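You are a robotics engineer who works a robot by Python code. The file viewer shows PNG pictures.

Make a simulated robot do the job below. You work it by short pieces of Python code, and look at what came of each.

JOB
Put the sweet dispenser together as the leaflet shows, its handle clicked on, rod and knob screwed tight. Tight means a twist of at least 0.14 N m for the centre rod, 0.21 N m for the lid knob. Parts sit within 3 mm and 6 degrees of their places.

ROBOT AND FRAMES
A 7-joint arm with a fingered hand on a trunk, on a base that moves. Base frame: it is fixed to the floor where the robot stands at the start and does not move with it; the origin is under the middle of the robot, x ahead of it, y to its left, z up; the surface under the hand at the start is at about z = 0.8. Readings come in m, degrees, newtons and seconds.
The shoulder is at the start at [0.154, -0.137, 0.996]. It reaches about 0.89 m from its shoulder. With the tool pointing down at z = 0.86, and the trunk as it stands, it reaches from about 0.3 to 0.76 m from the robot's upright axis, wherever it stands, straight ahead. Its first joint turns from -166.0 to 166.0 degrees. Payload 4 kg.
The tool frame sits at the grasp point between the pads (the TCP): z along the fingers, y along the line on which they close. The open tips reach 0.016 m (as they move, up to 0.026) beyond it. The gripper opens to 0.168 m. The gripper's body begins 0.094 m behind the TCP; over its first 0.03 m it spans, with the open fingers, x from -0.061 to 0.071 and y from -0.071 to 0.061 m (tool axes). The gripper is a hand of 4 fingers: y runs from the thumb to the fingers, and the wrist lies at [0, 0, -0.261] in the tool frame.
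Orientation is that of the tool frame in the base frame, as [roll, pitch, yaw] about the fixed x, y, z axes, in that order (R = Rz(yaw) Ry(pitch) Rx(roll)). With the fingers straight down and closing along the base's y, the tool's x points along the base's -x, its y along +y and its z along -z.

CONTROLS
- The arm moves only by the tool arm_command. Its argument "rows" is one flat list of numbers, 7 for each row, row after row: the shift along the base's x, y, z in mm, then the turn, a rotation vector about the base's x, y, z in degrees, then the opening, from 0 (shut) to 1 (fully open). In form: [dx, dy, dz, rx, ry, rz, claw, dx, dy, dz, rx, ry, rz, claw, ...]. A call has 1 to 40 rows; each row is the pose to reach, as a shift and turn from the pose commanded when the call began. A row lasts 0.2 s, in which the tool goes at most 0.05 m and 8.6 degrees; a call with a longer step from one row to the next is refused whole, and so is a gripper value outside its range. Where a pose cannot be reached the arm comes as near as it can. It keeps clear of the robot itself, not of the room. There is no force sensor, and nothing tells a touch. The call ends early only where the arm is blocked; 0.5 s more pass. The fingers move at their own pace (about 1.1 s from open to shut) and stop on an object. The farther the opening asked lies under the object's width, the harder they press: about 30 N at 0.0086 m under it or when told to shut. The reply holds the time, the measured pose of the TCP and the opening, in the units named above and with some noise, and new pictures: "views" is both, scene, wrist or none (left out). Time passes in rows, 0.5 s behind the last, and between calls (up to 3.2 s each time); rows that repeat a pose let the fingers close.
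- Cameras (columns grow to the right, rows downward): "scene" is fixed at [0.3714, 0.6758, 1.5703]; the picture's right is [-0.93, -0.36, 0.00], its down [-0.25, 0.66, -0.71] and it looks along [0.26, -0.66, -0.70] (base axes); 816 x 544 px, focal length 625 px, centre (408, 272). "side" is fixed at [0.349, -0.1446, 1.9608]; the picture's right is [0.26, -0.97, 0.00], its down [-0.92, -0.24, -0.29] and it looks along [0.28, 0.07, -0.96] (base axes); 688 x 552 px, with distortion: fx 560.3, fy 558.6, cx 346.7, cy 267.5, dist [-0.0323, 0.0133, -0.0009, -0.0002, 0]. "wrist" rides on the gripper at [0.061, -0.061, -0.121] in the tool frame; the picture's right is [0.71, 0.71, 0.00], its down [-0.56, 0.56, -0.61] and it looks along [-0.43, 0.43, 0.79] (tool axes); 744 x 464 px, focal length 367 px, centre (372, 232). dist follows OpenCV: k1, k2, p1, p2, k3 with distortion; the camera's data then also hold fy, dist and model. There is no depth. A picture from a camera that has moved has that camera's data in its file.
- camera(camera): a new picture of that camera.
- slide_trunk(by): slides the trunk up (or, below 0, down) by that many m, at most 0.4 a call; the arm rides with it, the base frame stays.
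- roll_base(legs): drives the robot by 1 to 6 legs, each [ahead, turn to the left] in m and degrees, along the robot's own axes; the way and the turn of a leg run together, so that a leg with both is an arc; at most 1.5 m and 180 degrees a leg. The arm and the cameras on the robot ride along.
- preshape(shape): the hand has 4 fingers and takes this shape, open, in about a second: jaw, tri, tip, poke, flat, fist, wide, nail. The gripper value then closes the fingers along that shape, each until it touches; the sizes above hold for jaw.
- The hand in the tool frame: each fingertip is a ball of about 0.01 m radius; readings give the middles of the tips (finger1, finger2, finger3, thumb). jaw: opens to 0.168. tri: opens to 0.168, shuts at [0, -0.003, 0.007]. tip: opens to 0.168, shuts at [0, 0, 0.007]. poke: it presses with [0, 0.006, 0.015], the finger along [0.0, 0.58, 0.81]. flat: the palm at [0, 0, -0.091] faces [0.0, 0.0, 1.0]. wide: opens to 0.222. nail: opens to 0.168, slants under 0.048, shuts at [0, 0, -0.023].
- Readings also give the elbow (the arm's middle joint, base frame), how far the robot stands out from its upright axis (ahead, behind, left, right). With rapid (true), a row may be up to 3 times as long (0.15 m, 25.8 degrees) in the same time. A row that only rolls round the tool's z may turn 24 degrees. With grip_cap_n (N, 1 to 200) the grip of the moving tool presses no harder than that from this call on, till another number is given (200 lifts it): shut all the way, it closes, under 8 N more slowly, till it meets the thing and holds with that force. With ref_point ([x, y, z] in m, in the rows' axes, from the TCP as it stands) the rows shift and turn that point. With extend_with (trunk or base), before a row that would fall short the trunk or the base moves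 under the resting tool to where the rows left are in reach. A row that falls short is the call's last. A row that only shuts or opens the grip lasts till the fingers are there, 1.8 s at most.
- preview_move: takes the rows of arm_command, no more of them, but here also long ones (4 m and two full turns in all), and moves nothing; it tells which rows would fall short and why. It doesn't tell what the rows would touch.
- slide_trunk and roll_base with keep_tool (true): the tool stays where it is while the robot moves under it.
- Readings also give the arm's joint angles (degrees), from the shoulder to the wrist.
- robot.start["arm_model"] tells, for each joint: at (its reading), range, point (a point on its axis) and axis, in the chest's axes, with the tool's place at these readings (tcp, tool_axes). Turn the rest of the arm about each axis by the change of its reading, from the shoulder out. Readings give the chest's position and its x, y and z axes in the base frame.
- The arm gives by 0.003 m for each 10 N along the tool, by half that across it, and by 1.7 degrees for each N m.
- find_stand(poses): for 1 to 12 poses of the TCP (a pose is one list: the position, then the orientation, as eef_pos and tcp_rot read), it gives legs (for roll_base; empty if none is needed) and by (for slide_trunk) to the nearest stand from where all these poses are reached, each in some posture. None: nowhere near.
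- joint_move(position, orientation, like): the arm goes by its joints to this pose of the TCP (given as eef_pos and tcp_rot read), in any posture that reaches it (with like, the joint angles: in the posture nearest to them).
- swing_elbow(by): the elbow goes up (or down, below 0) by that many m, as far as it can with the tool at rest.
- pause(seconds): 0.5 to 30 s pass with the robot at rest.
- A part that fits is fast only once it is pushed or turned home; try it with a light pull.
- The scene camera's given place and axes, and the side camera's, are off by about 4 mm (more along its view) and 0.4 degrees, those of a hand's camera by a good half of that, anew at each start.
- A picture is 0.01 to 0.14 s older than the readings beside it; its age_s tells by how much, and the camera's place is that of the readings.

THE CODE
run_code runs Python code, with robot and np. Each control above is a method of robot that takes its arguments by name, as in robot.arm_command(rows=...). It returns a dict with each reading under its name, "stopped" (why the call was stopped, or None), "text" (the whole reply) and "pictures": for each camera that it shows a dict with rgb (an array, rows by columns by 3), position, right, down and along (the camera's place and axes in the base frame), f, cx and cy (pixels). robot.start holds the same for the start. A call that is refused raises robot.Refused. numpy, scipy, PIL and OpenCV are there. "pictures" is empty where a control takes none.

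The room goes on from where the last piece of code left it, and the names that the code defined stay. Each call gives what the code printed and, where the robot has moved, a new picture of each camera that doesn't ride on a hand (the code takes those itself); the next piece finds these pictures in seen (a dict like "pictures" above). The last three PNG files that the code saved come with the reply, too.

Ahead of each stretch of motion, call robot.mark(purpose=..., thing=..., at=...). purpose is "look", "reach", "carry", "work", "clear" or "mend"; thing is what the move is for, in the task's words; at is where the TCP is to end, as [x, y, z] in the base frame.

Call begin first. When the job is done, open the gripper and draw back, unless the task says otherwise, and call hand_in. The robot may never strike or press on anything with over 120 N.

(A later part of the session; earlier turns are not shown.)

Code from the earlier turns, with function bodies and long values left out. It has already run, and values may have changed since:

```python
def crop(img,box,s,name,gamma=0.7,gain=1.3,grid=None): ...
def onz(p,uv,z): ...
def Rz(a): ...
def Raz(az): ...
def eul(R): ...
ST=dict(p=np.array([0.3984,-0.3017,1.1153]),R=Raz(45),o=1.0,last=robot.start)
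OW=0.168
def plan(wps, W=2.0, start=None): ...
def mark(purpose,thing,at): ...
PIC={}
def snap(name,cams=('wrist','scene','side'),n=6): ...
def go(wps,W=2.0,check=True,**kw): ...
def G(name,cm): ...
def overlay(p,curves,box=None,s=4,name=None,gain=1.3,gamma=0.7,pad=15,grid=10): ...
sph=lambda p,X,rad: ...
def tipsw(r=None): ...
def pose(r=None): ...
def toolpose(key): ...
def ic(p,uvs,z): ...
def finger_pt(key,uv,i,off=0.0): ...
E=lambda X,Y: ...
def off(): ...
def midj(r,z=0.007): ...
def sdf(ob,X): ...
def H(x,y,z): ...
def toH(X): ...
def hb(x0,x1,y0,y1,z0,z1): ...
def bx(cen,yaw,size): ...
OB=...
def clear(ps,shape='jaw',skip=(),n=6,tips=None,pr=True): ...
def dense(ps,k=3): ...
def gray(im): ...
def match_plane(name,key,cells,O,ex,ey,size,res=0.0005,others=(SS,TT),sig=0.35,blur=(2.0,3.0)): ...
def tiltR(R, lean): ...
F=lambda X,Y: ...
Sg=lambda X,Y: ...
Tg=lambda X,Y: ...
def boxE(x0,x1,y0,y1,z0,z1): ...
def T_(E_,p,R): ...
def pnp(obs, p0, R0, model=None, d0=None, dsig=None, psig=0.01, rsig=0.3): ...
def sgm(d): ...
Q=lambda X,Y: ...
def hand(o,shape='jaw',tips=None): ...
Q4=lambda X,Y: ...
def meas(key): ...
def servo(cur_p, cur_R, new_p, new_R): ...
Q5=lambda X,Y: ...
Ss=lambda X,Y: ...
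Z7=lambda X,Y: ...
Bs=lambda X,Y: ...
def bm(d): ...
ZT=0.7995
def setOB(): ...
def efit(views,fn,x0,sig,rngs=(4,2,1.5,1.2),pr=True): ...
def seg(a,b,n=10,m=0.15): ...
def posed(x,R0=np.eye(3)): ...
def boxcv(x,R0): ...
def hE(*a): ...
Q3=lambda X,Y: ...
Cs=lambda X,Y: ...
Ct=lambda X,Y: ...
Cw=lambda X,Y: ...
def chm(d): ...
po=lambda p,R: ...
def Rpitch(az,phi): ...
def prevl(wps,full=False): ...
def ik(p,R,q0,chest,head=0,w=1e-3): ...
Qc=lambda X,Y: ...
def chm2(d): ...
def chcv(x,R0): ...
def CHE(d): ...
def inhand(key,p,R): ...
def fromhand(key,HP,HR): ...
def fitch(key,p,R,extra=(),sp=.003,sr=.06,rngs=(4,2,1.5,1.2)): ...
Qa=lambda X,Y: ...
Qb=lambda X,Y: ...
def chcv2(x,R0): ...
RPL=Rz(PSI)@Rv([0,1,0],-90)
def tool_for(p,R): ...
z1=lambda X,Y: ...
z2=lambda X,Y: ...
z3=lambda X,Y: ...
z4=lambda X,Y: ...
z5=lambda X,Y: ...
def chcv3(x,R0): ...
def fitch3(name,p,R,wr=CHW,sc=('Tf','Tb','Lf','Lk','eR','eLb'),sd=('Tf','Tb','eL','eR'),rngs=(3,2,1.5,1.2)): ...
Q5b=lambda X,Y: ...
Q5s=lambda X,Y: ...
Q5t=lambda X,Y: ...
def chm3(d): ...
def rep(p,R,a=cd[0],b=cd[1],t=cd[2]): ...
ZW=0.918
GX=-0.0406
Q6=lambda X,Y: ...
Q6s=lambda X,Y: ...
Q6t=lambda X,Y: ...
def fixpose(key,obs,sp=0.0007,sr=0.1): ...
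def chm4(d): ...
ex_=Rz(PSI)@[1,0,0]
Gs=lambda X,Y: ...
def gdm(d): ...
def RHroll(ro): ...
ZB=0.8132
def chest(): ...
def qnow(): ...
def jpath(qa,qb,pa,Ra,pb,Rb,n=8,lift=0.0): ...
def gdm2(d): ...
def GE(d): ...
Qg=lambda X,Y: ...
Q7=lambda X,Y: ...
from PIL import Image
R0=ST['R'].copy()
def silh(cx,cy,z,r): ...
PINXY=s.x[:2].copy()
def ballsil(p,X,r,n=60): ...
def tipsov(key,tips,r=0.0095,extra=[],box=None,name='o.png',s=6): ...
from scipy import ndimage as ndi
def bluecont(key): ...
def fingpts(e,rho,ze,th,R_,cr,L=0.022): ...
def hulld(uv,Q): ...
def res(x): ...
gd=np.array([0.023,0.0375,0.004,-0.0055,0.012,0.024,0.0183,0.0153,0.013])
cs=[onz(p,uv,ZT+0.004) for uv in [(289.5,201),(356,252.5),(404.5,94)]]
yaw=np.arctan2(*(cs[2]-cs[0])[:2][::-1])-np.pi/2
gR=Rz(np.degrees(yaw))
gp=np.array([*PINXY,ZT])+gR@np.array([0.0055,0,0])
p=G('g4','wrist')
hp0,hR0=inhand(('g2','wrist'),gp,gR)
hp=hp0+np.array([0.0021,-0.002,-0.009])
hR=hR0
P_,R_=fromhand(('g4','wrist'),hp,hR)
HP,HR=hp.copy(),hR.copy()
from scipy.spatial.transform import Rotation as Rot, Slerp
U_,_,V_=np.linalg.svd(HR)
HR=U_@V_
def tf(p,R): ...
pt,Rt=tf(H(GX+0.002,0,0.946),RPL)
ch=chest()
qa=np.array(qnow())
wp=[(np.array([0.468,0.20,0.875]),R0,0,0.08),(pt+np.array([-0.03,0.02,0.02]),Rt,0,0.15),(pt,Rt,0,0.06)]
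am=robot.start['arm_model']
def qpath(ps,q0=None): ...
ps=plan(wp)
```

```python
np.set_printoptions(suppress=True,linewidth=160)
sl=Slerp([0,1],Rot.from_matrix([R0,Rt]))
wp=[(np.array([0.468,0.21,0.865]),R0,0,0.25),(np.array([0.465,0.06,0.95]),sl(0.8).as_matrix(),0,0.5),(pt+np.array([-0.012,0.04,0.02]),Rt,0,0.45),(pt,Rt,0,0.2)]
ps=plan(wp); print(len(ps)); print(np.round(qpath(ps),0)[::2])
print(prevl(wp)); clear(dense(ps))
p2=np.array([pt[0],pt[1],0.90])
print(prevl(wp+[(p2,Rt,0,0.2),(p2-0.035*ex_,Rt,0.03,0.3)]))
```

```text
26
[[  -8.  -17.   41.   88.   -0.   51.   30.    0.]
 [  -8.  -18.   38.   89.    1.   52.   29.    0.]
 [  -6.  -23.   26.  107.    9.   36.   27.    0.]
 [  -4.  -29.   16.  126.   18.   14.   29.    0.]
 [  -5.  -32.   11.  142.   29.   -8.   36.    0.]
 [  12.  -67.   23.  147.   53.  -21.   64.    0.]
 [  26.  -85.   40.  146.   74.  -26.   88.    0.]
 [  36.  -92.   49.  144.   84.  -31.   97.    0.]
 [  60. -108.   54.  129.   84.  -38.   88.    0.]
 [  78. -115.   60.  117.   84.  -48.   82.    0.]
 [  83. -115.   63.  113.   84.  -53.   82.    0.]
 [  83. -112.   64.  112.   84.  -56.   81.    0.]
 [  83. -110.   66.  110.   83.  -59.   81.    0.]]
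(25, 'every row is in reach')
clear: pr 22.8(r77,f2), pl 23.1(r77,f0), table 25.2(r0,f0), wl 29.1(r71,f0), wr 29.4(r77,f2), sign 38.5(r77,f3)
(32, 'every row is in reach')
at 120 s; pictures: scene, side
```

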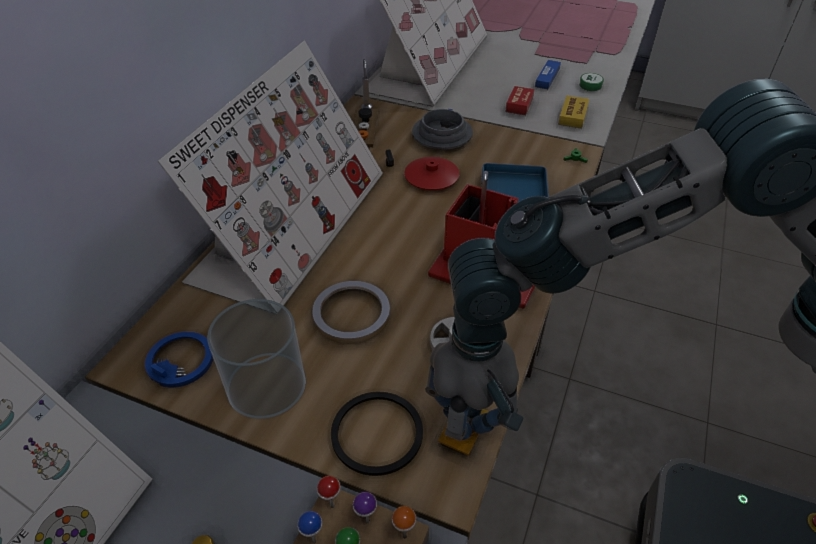

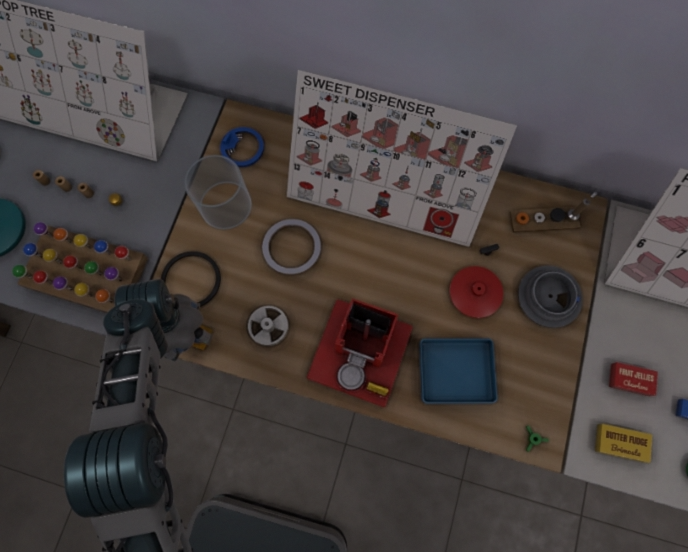

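```python
wp[-1]=(pt+np.array([0,0,0.003]),Rt,0,0.15); wp[1]=(wp[1][0],wp[1][1],0,0.4); wp[2]=(wp[2][0],wp[2][1],0,0.35)
r=go(wp); print(r['fingertips'],r['elbow'],r['chest position'])
snap('g5')
p=G('g5','wrist'); P_,R_=fromhand(('g5','wrist'),HP,HR)
hous=hE(-0.047,0.047,-0.047,0.047,ZB,ZW)+hE(-0.0433,-0.038,-0.0379,0.0379,0.85,ZW)
_=overlay(p,T_(GE(gd),P_,R_)+hous,box=(220,0,540,300),s=4,name='o.png')
Image.fromarray(np.clip(PIC['g5','wrist']['rgb']*1.5,0,255).astype(np.uint8)).resize((1488,928),Image.LANCZOS).save('w.png')
```

```text
t 126.4 pos [0.4867, -0.1214, 0.9428] rot [90.0, 1.2, 85.1] open 0.0 q [91.6, -115.5, 64.1, 105.6, 71.9, -59.8, 68.1] stopped None err mm [-0.2  0.3 -0.1] deg 0.21
[[0.009, -0.0007, 0.0067], [0.0, 0.0076, 0.007], [-0.0079, 0.0, 0.0083], [0.0005, -0.0088, 0.0066]] [0.1268, -0.0668, 1.1653] [-0.159, 0.0007, 1.0833]
at 126 s; pictures: scene, side, o.png, w.png
```

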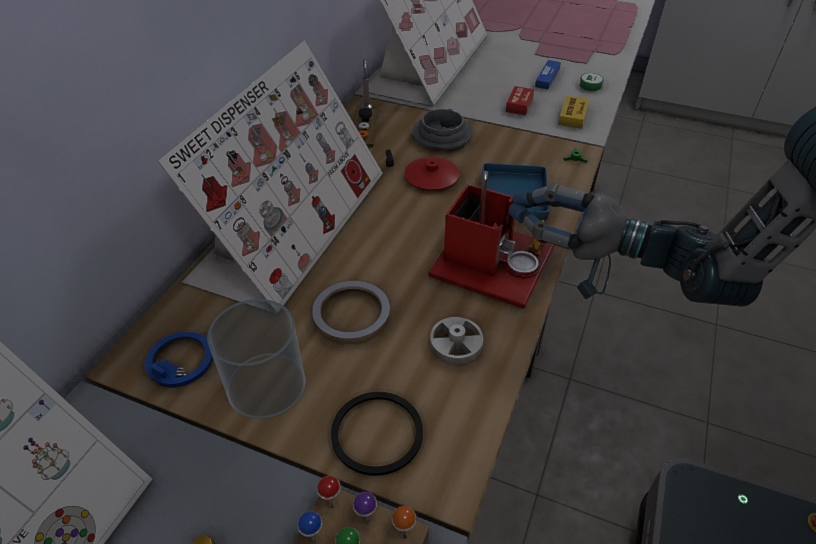

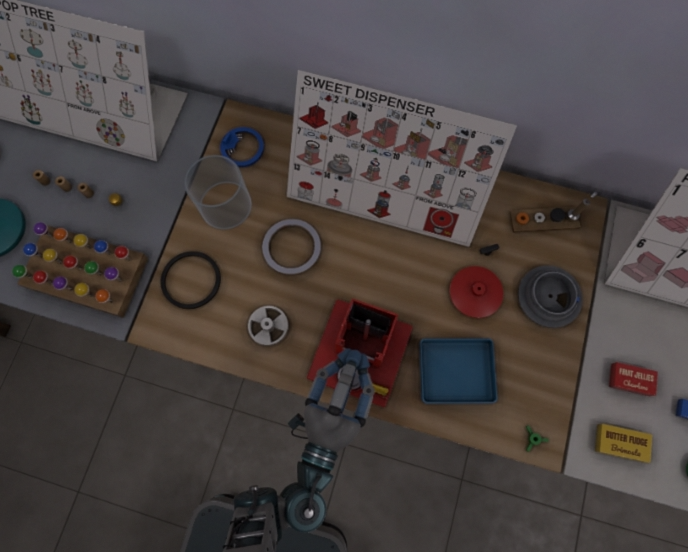

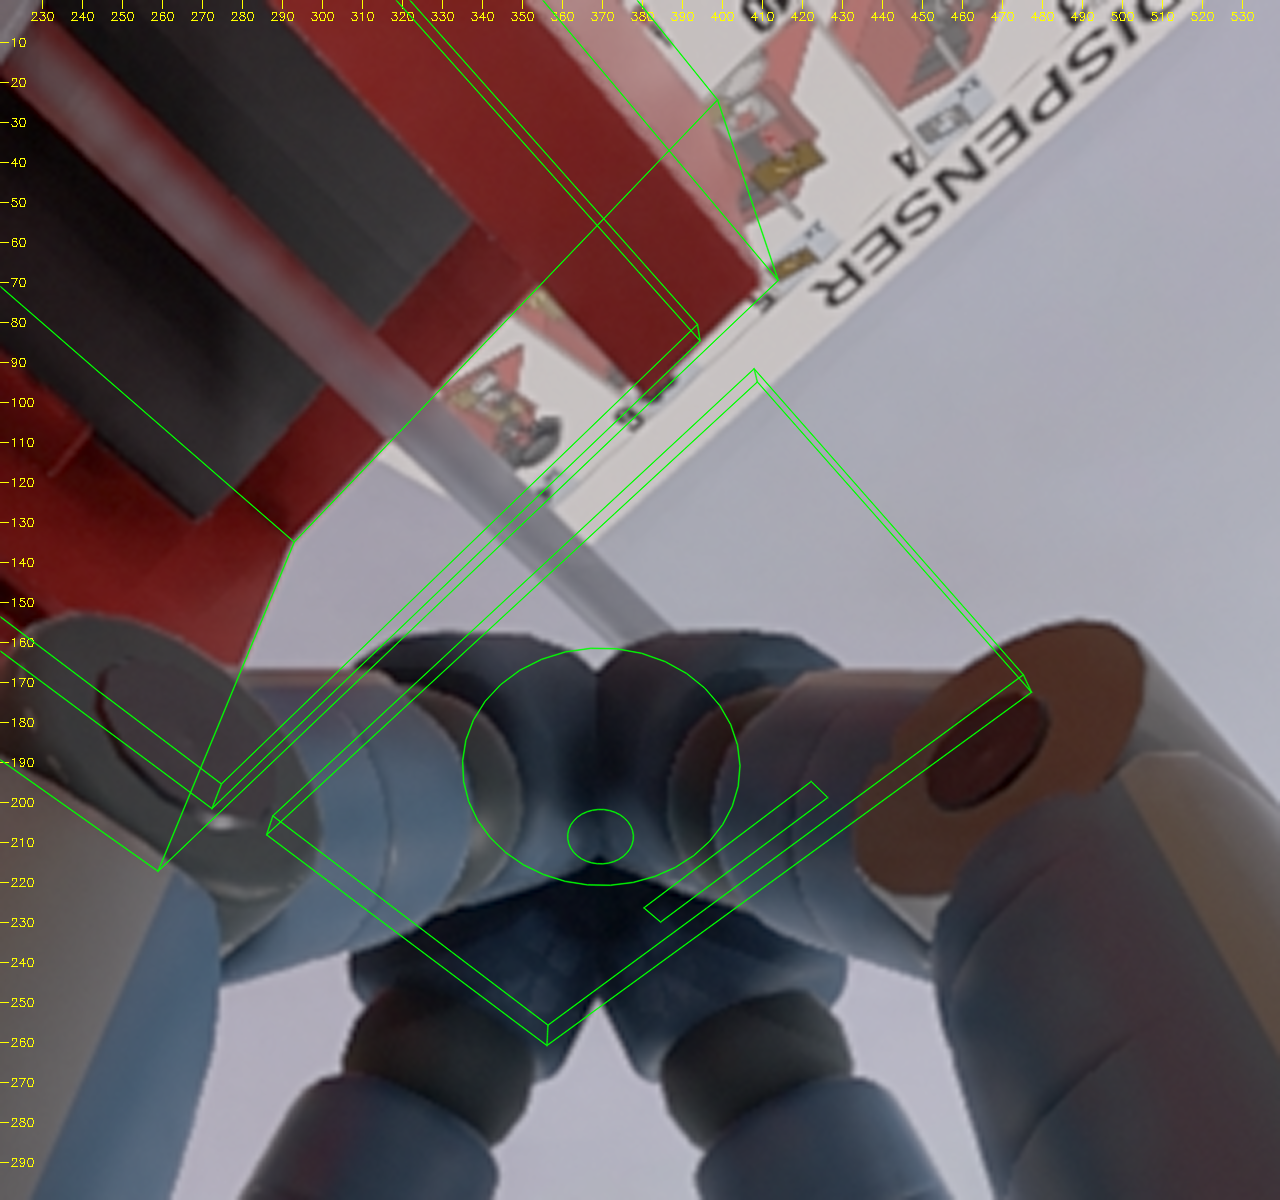

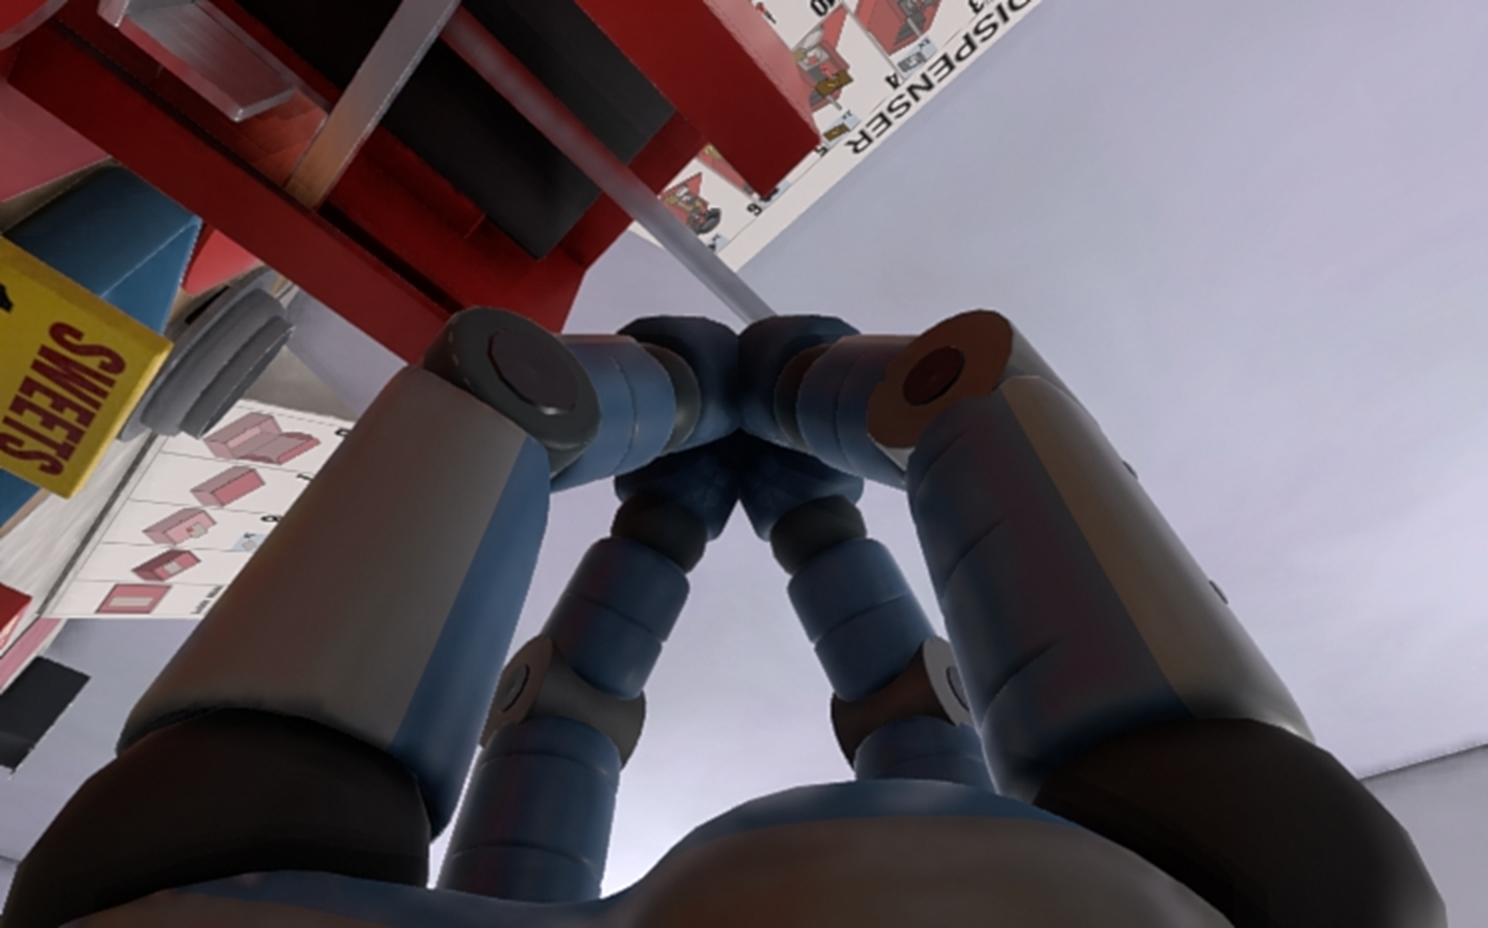

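```python
for cm in ('scene','side'):
    im=PIC['g5',cm]['rgb'].astype(float)
    Image.fromarray(np.clip(255*(im/255*1.6)**0.75,0,255).astype(np.uint8)).resize((im.shape[1]*2,im.shape[0]*2),Image.LANCZOS).save(cm+'2.png')
    m=(im[...,0]>im[...,2]*2.0+10)&(im[...,1]>im[...,0]*0.55)&(im[...,1]>im[...,2]*1.7+5)
    lab,n=ndi.label(m); 
    print(cm,[(tuple(np.round(ndi.center_of_mass(lab==i)[::-1]).astype(int)),int((lab==i).sum())) for i in range(1,n+1) if (lab==i).sum()>6])
```

```text
scene [((np.int64(573), np.int64(113)), 499), ((np.int64(535), np.int64(245)), 66), ((np.int64(84), np.int64(513)), 33), ((np.int64(812), np.int64(522)), 51), ((np.int64(39), np.int64(537)), 43), ((np.int64(66), np.int64(537)), 18), ((np.int64(203), np.int64(540)), 119)]
side [((np.int64(12), np.int64(56)), 8), ((np.int64(115), np.int64(199)), 96), ((np.int64(523), np.int64(223)), 9), ((np.int64(79), np.int64(240)), 118), ((np.int64(48), np.int64(254)), 131), ((np.int64(80), np.int64(288)), 146), ((np.int64(381), np.int64(390)), 106), ((np.int64(623), np.int64(443)), 1397)]
at 126 s; pictures: scene2.png, side2.png
```

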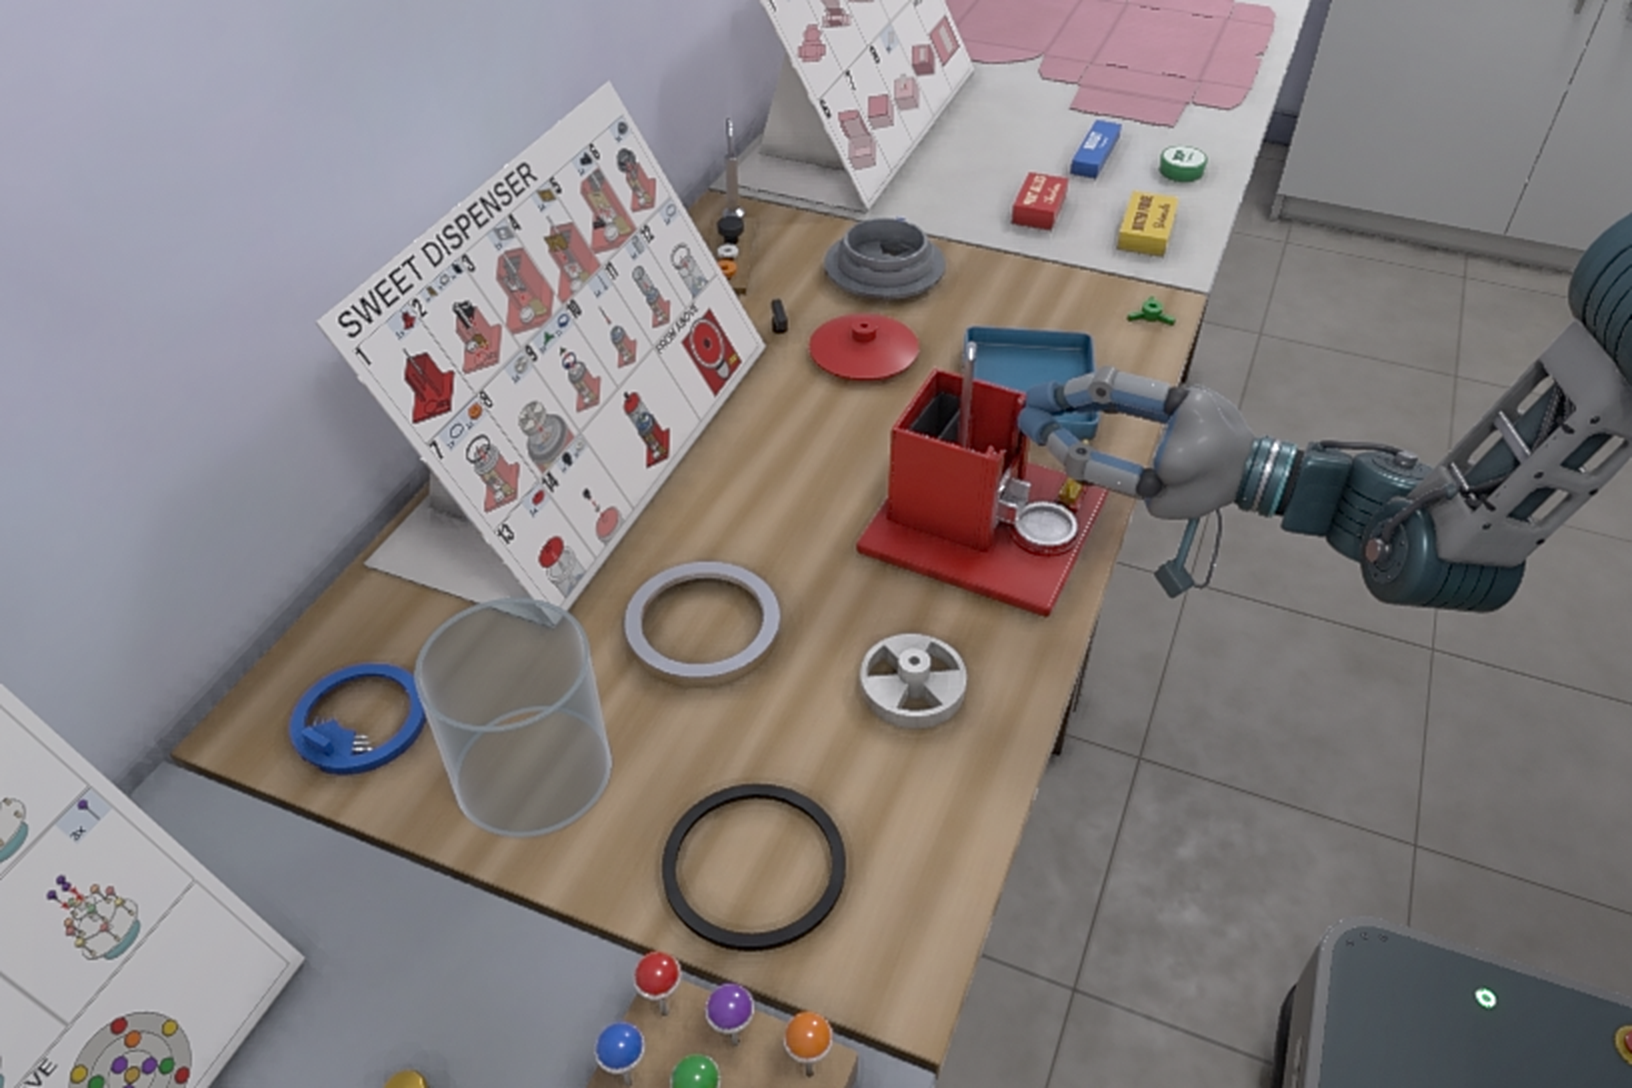

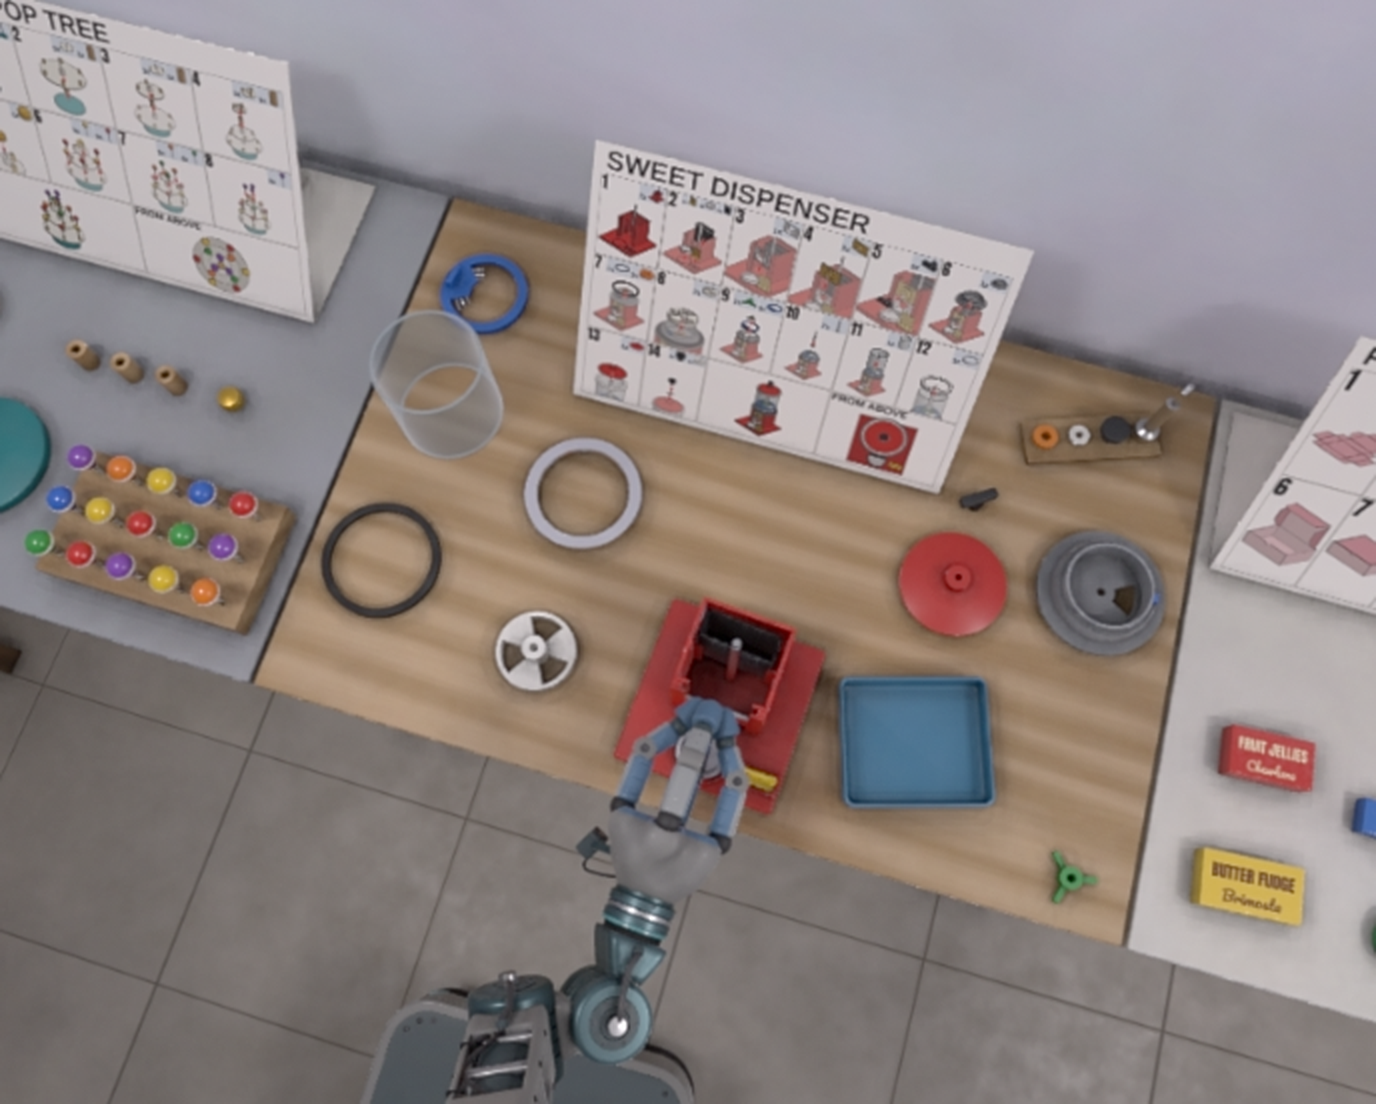

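```python
snap('g6',cams=('scene','side'))
ims=[]
for cm in ('scene','side'):
    a=PIC['g4',cm]['rgb'].astype(float); b=PIC['g6',cm]['rgb'].astype(float)
    b=b*np.median(a)/np.median(b)
    d=np.abs(a-b).max(2); im=Image.fromarray(np.clip(d*10,0,255).astype(np.uint8)).resize((a.shape[1]*2,a.shape[0]*2),Image.LANCZOS); im.save(cm+'2.png')
```

```text
at 126 s; pictures: scene2.png, side2.png
```

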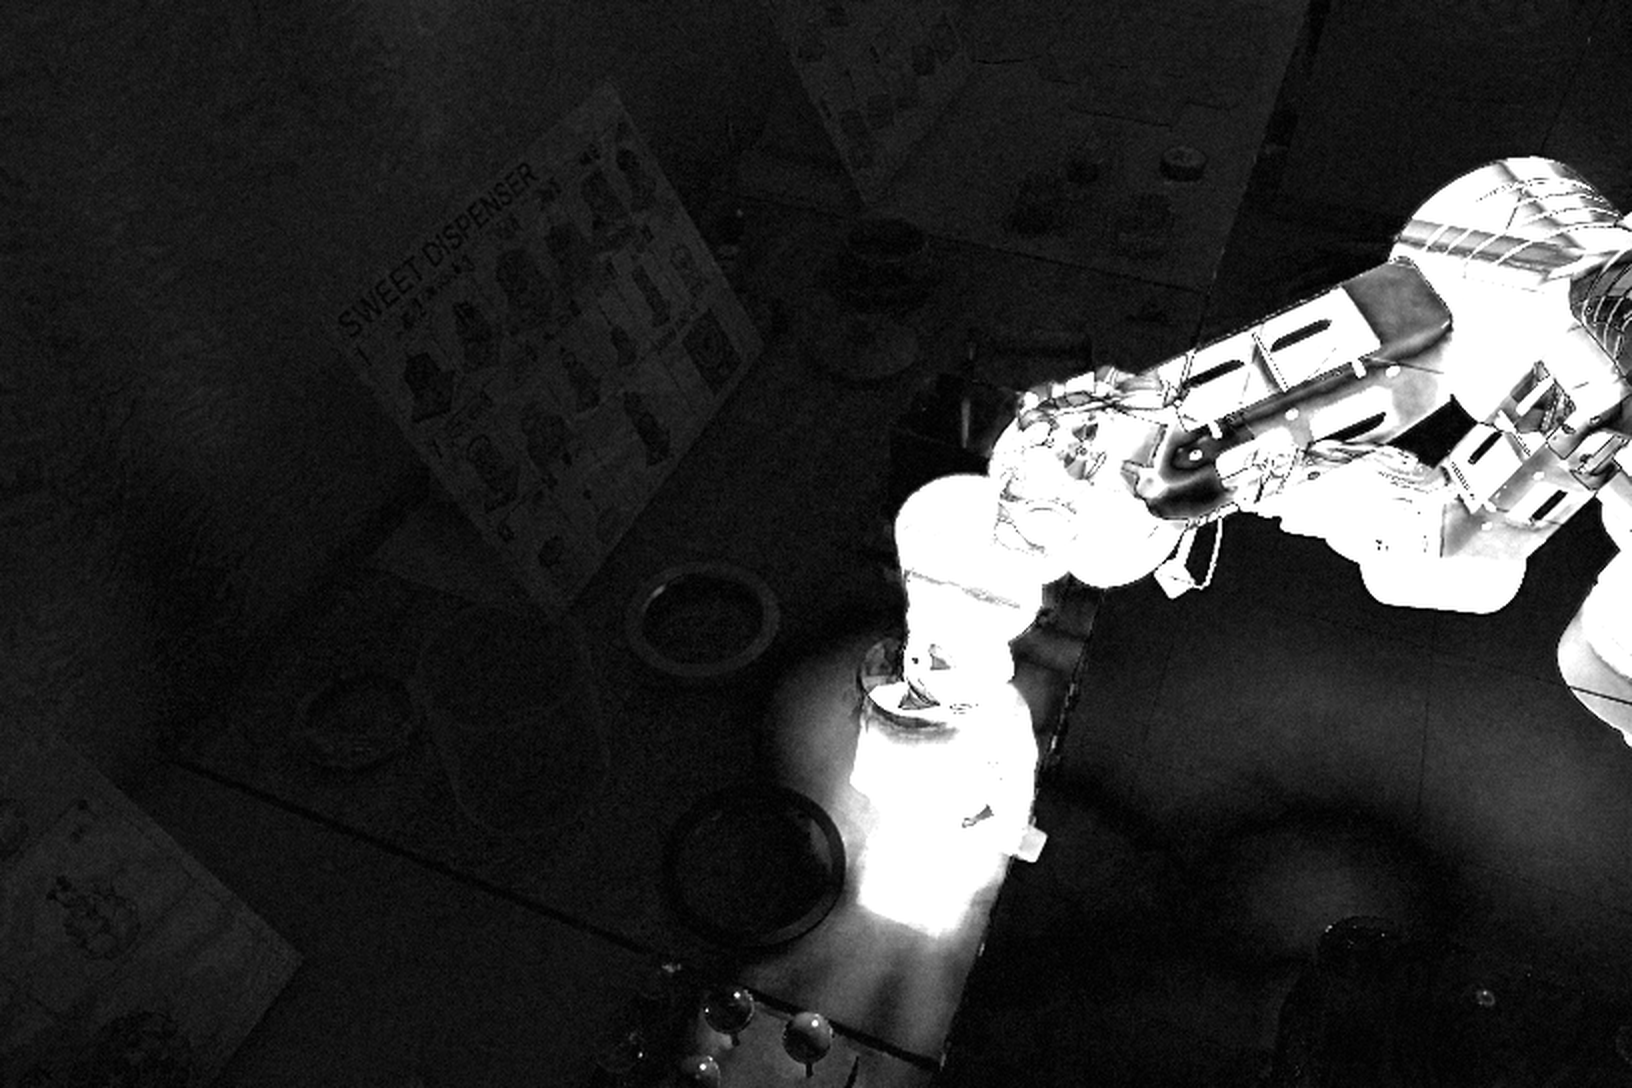

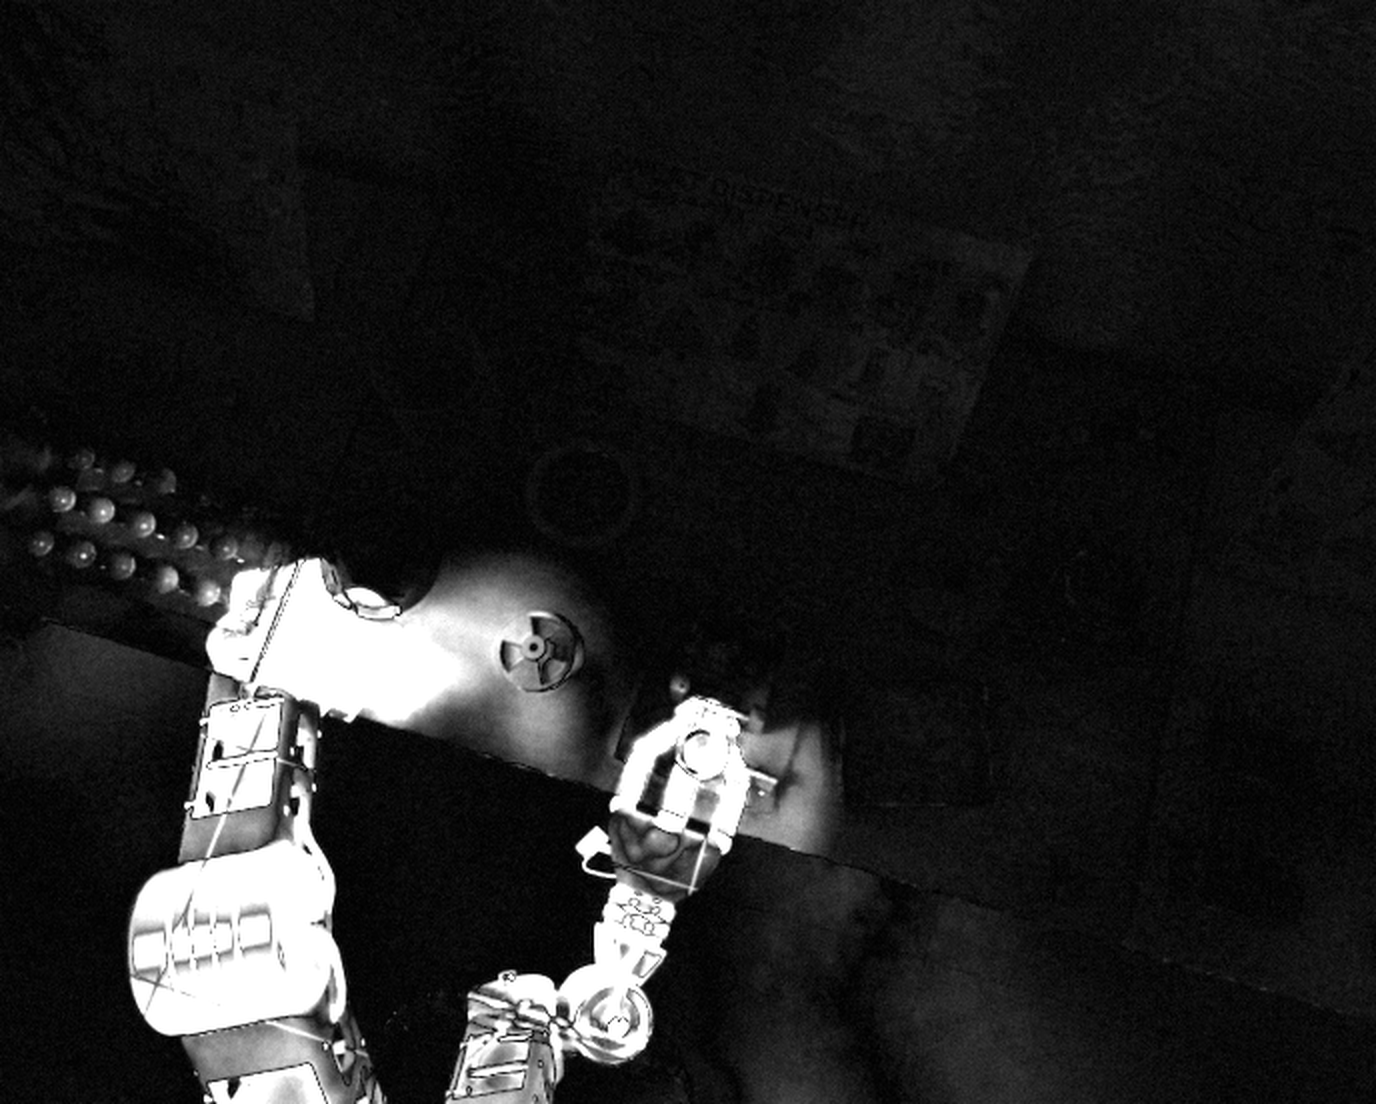

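```python
Rl=ST['R'].copy(); pl=ST['p'].copy()
Rd=Raz(-5)
sl=Slerp([0,1],Rot.from_matrix([Rl,Rd]))
wp=[(np.array([0.43,-0.09,0.955]),sl(0.3).as_matrix(),0.02,0.6),(np.array([0.31,0.0,0.91]),sl(0.85).as_matrix(),0.1,0.7),(np.array([0.27,0.04,0.78]),Rd,0.168,0.7)]
ps=plan(wp); print(len(ps)); print(np.round(qpath(ps),0)[::2]); print(prevl(wp)); clear(dense(ps)); print(OB['table'])
```

```text
18
[[  89. -114.   61.  110.   70.  -60.   66.    0.]
 [  70.  -97.   41.  137.   59.  -59.   56.    0.]
 [  65.  -82.   15.  146.   16.  -42.    8.    0.]
 [  65.  -83.    6.  144.    9.  -19.   -3.    0.]
 [  62.  -83.    2.  140.    6.    3.   -8.    0.]
 [  57.  -82.    2.  135.    4.   22.  -10.    0.]
 [  53.  -81.    8.  132.    3.   29.  -10.    0.]
 [  50.  -80.   18.  132.    2.   25.   -9.    0.]
 [  47.  -79.   28.  129.    0.   22.   -8.    0.]]
(16, 'every row is in reach')
clear: pl 25.5(r0,f0), pr 25.9(r0,f2), wl 31.8(r0,f0), wr 32.1(r0,f2), sign 41.6(r0,f3), spindle 48.2(r0,f1)
('box', array([ 0.72  , -0.11  ,  0.7795]), array([[ 0.99961012,  0.02792164,  0.        ],
       [-0.02792164,  0.99961012, -0.        ],
       [-0.        ,  0.        ,  1.        ]]), array([0.315, 1.5  , 0.02 ]))
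at 126 s; pictures: scene, side
```

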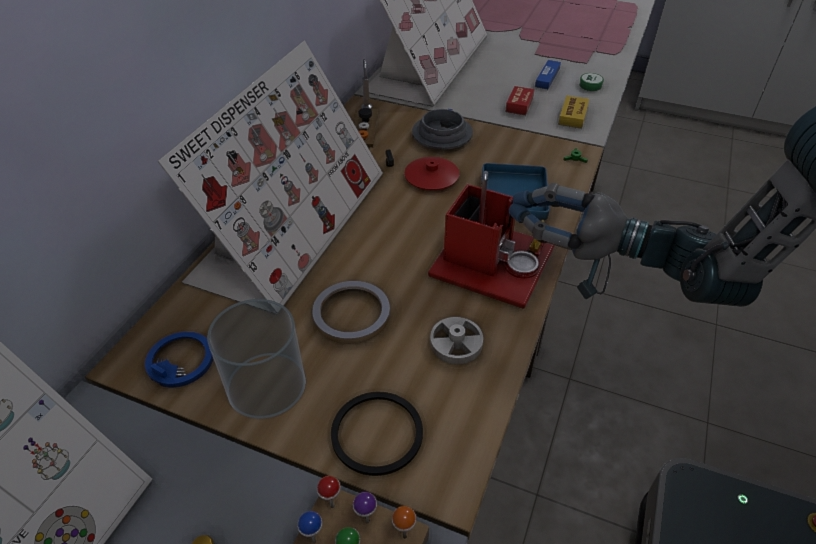

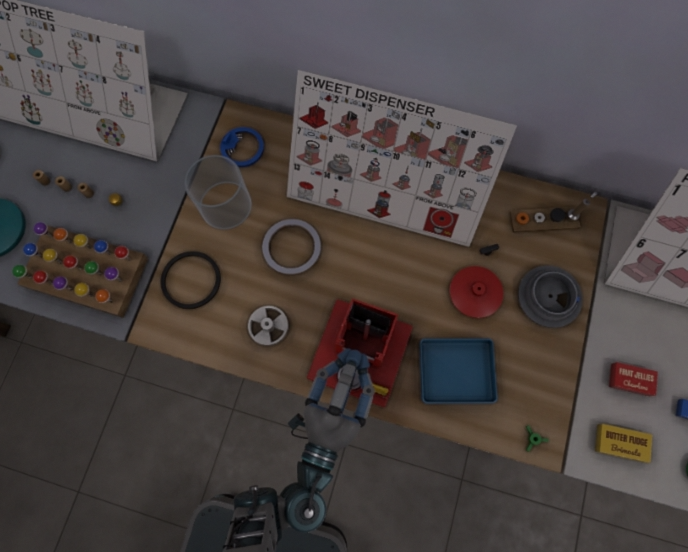

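```python
mark('mend','coin plate (fell; find it on the floor)',[0.27,0.04,0.78])
r=go(wp); print(r['elbow'])
snap('f0')
def bright(key,cm='wrist',name='w.png',g=1.6,s=2):
    im=PIC[key,cm]['rgb'].astype(float)
    Image.fromarray(np.clip(255*(im/255*g)**0.75,0,255).astype(np.uint8)).resize((im.shape[1]*s,im.shape[0]*s),Image.LANCZOS).save(name)
bright('f0')
```

```text
t 130.4 pos [0.2683, 0.0406, 0.7796] rot [180.0, 0.0, 130.1] open 0.1676 q [53.2, -86.4, 31.5, 124.0, 0.1, 24.4, -7.2] stopped None err mm [-1.7  0.6 -0.4] deg 0.1
[0.1418, -0.0409, 1.2852]
at 130 s; pictures: scene, side, w.png
```

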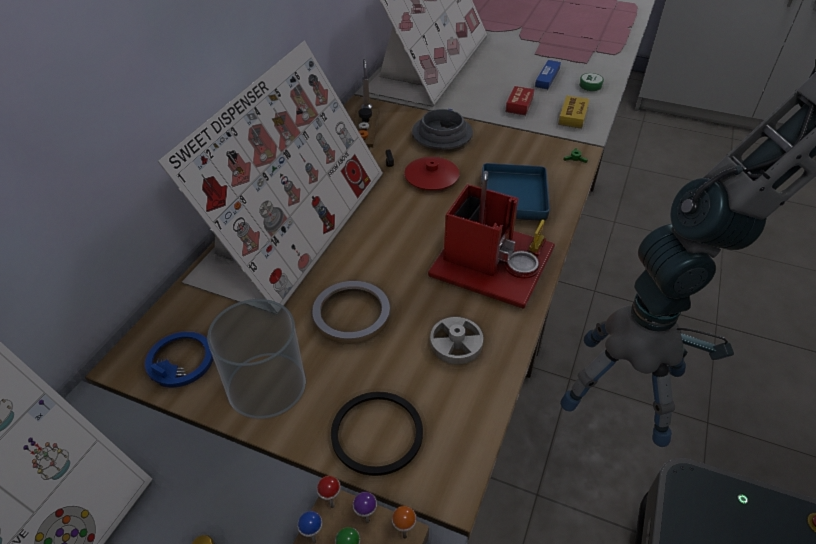

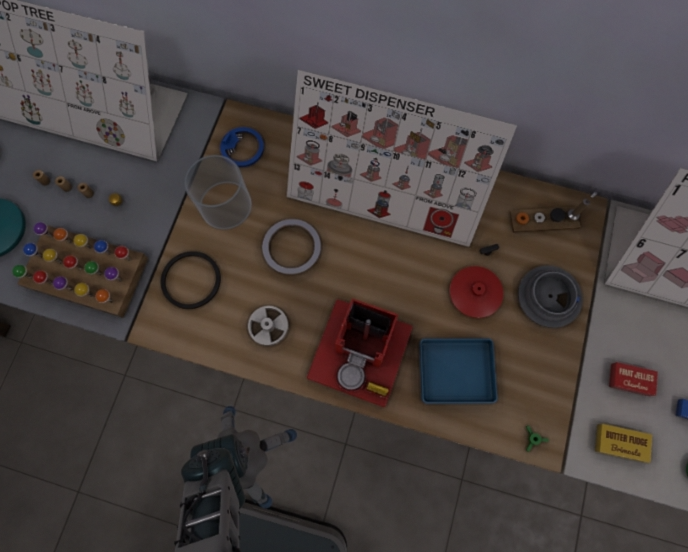

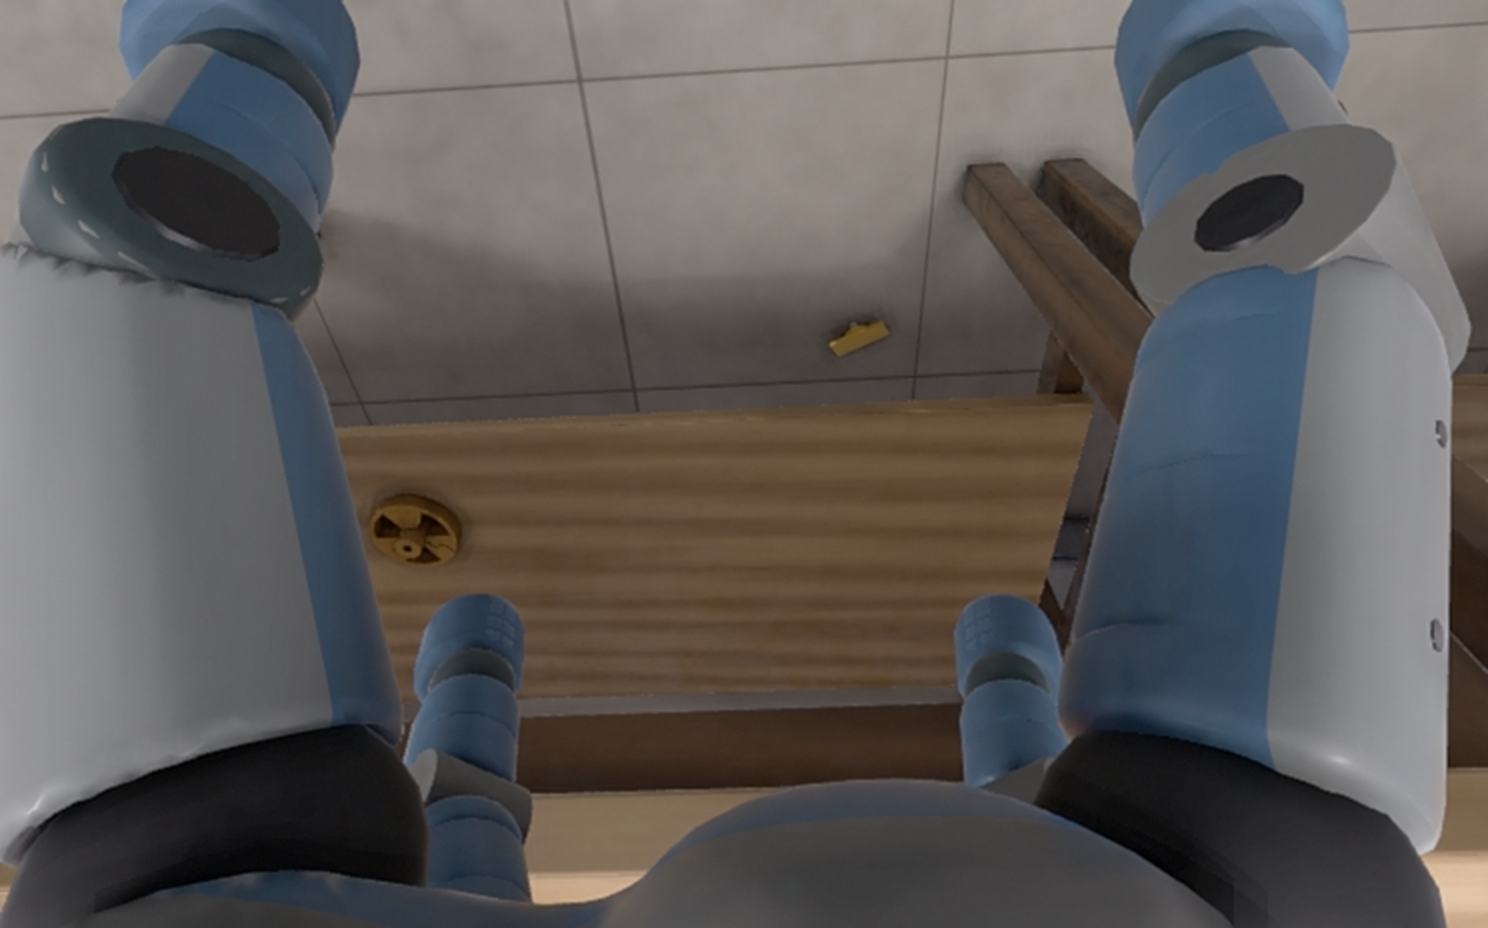

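```python
p=G('f0','wrist'); print(p['position'])
print('plate',onz(p,(429.5,169),0.015))
for n,uv in dict(legFL=(484,82),legFR=(501,82),leg2=(523,80),leg2b=(541,79)).items(): print(n,onz(p,uv,0))
for z in (0.1,0.15,0.2,0.25,0.3): print(z,onz(p,(175,213),z),onz(p,(545,201),z),onz(p,(520,297),z),onz(p,(265,349),z),onz(p,(470,343),z),onz(p,(208,266),z))
crop(PIC['f0','wrist']['rgb'],(400,145,460,195),20,'a.png',grid=5,gain=1.8)
crop(PIC['f0','wrist']['rgb'],(470,60,620,360),4,'b.png',grid=10,gain=2.2)
crop(PIC['f0','wrist']['rgb'],(170,230,250,300),12,'w2.png',grid=5,gain=2.2)
```

```text
[0.18472464 0.05130034 0.89568695]
plate [0.67171221 0.16621269 0.015     ]
legFL [0.46058674 0.29238498 0.        ]
legFR [0.46387118 0.33214363 0.        ]
leg2 [0.46353562 0.38282126 0.        ]
leg2b [0.46471433 0.42432316 0.        ]
0.1 [ 0.70060721 -0.51463077  0.1       ] [0.74214006 0.45350823 0.1       ] [1.1087205  0.44975399 0.1       ] [ 1.31907388 -0.43606317  0.1       ] [1.34295541 0.31069333 0.1       ] [ 0.89515002 -0.49599734  0.1       ]
0.15 [ 0.66818978 -0.47906834  0.15      ] [0.70711275 0.42823398 0.15      ] [1.05065772 0.42471565 0.15      ] [ 1.24779275 -0.40543784  0.15      ] [1.2701736  0.29439339 0.15      ] [ 0.85050775 -0.46160582  0.15      ]
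0.2 [ 0.63577235 -0.44350592  0.2       ] [0.67208545 0.40295972 0.2       ] [0.99259495 0.39967731 0.2       ] [ 1.17651163 -0.37481251  0.2       ] [1.19739178 0.27809345 0.2       ] [ 0.80586548 -0.4272143   0.2       ]
0.25 [ 0.60335491 -0.4079435   0.25      ] [0.63705814 0.37768547 0.25      ] [0.93453217 0.37463896 0.25      ] [ 1.1052305  -0.34418718  0.25      ] [1.12460997 0.26179351 0.25      ] [ 0.76122322 -0.39282278  0.25      ]
0.3 [ 0.57093748 -0.37238108  0.3       ] [0.60203083 0.35241121 0.3       ] [0.87646939 0.34960062 0.3       ] [ 1.03394937 -0.31356185  0.3       ] [1.05182816 0.24549357 0.3       ] [ 0.71658095 -0.35843126  0.3       ]
at 130 s; pictures: a.png, b.png, w2.png
```

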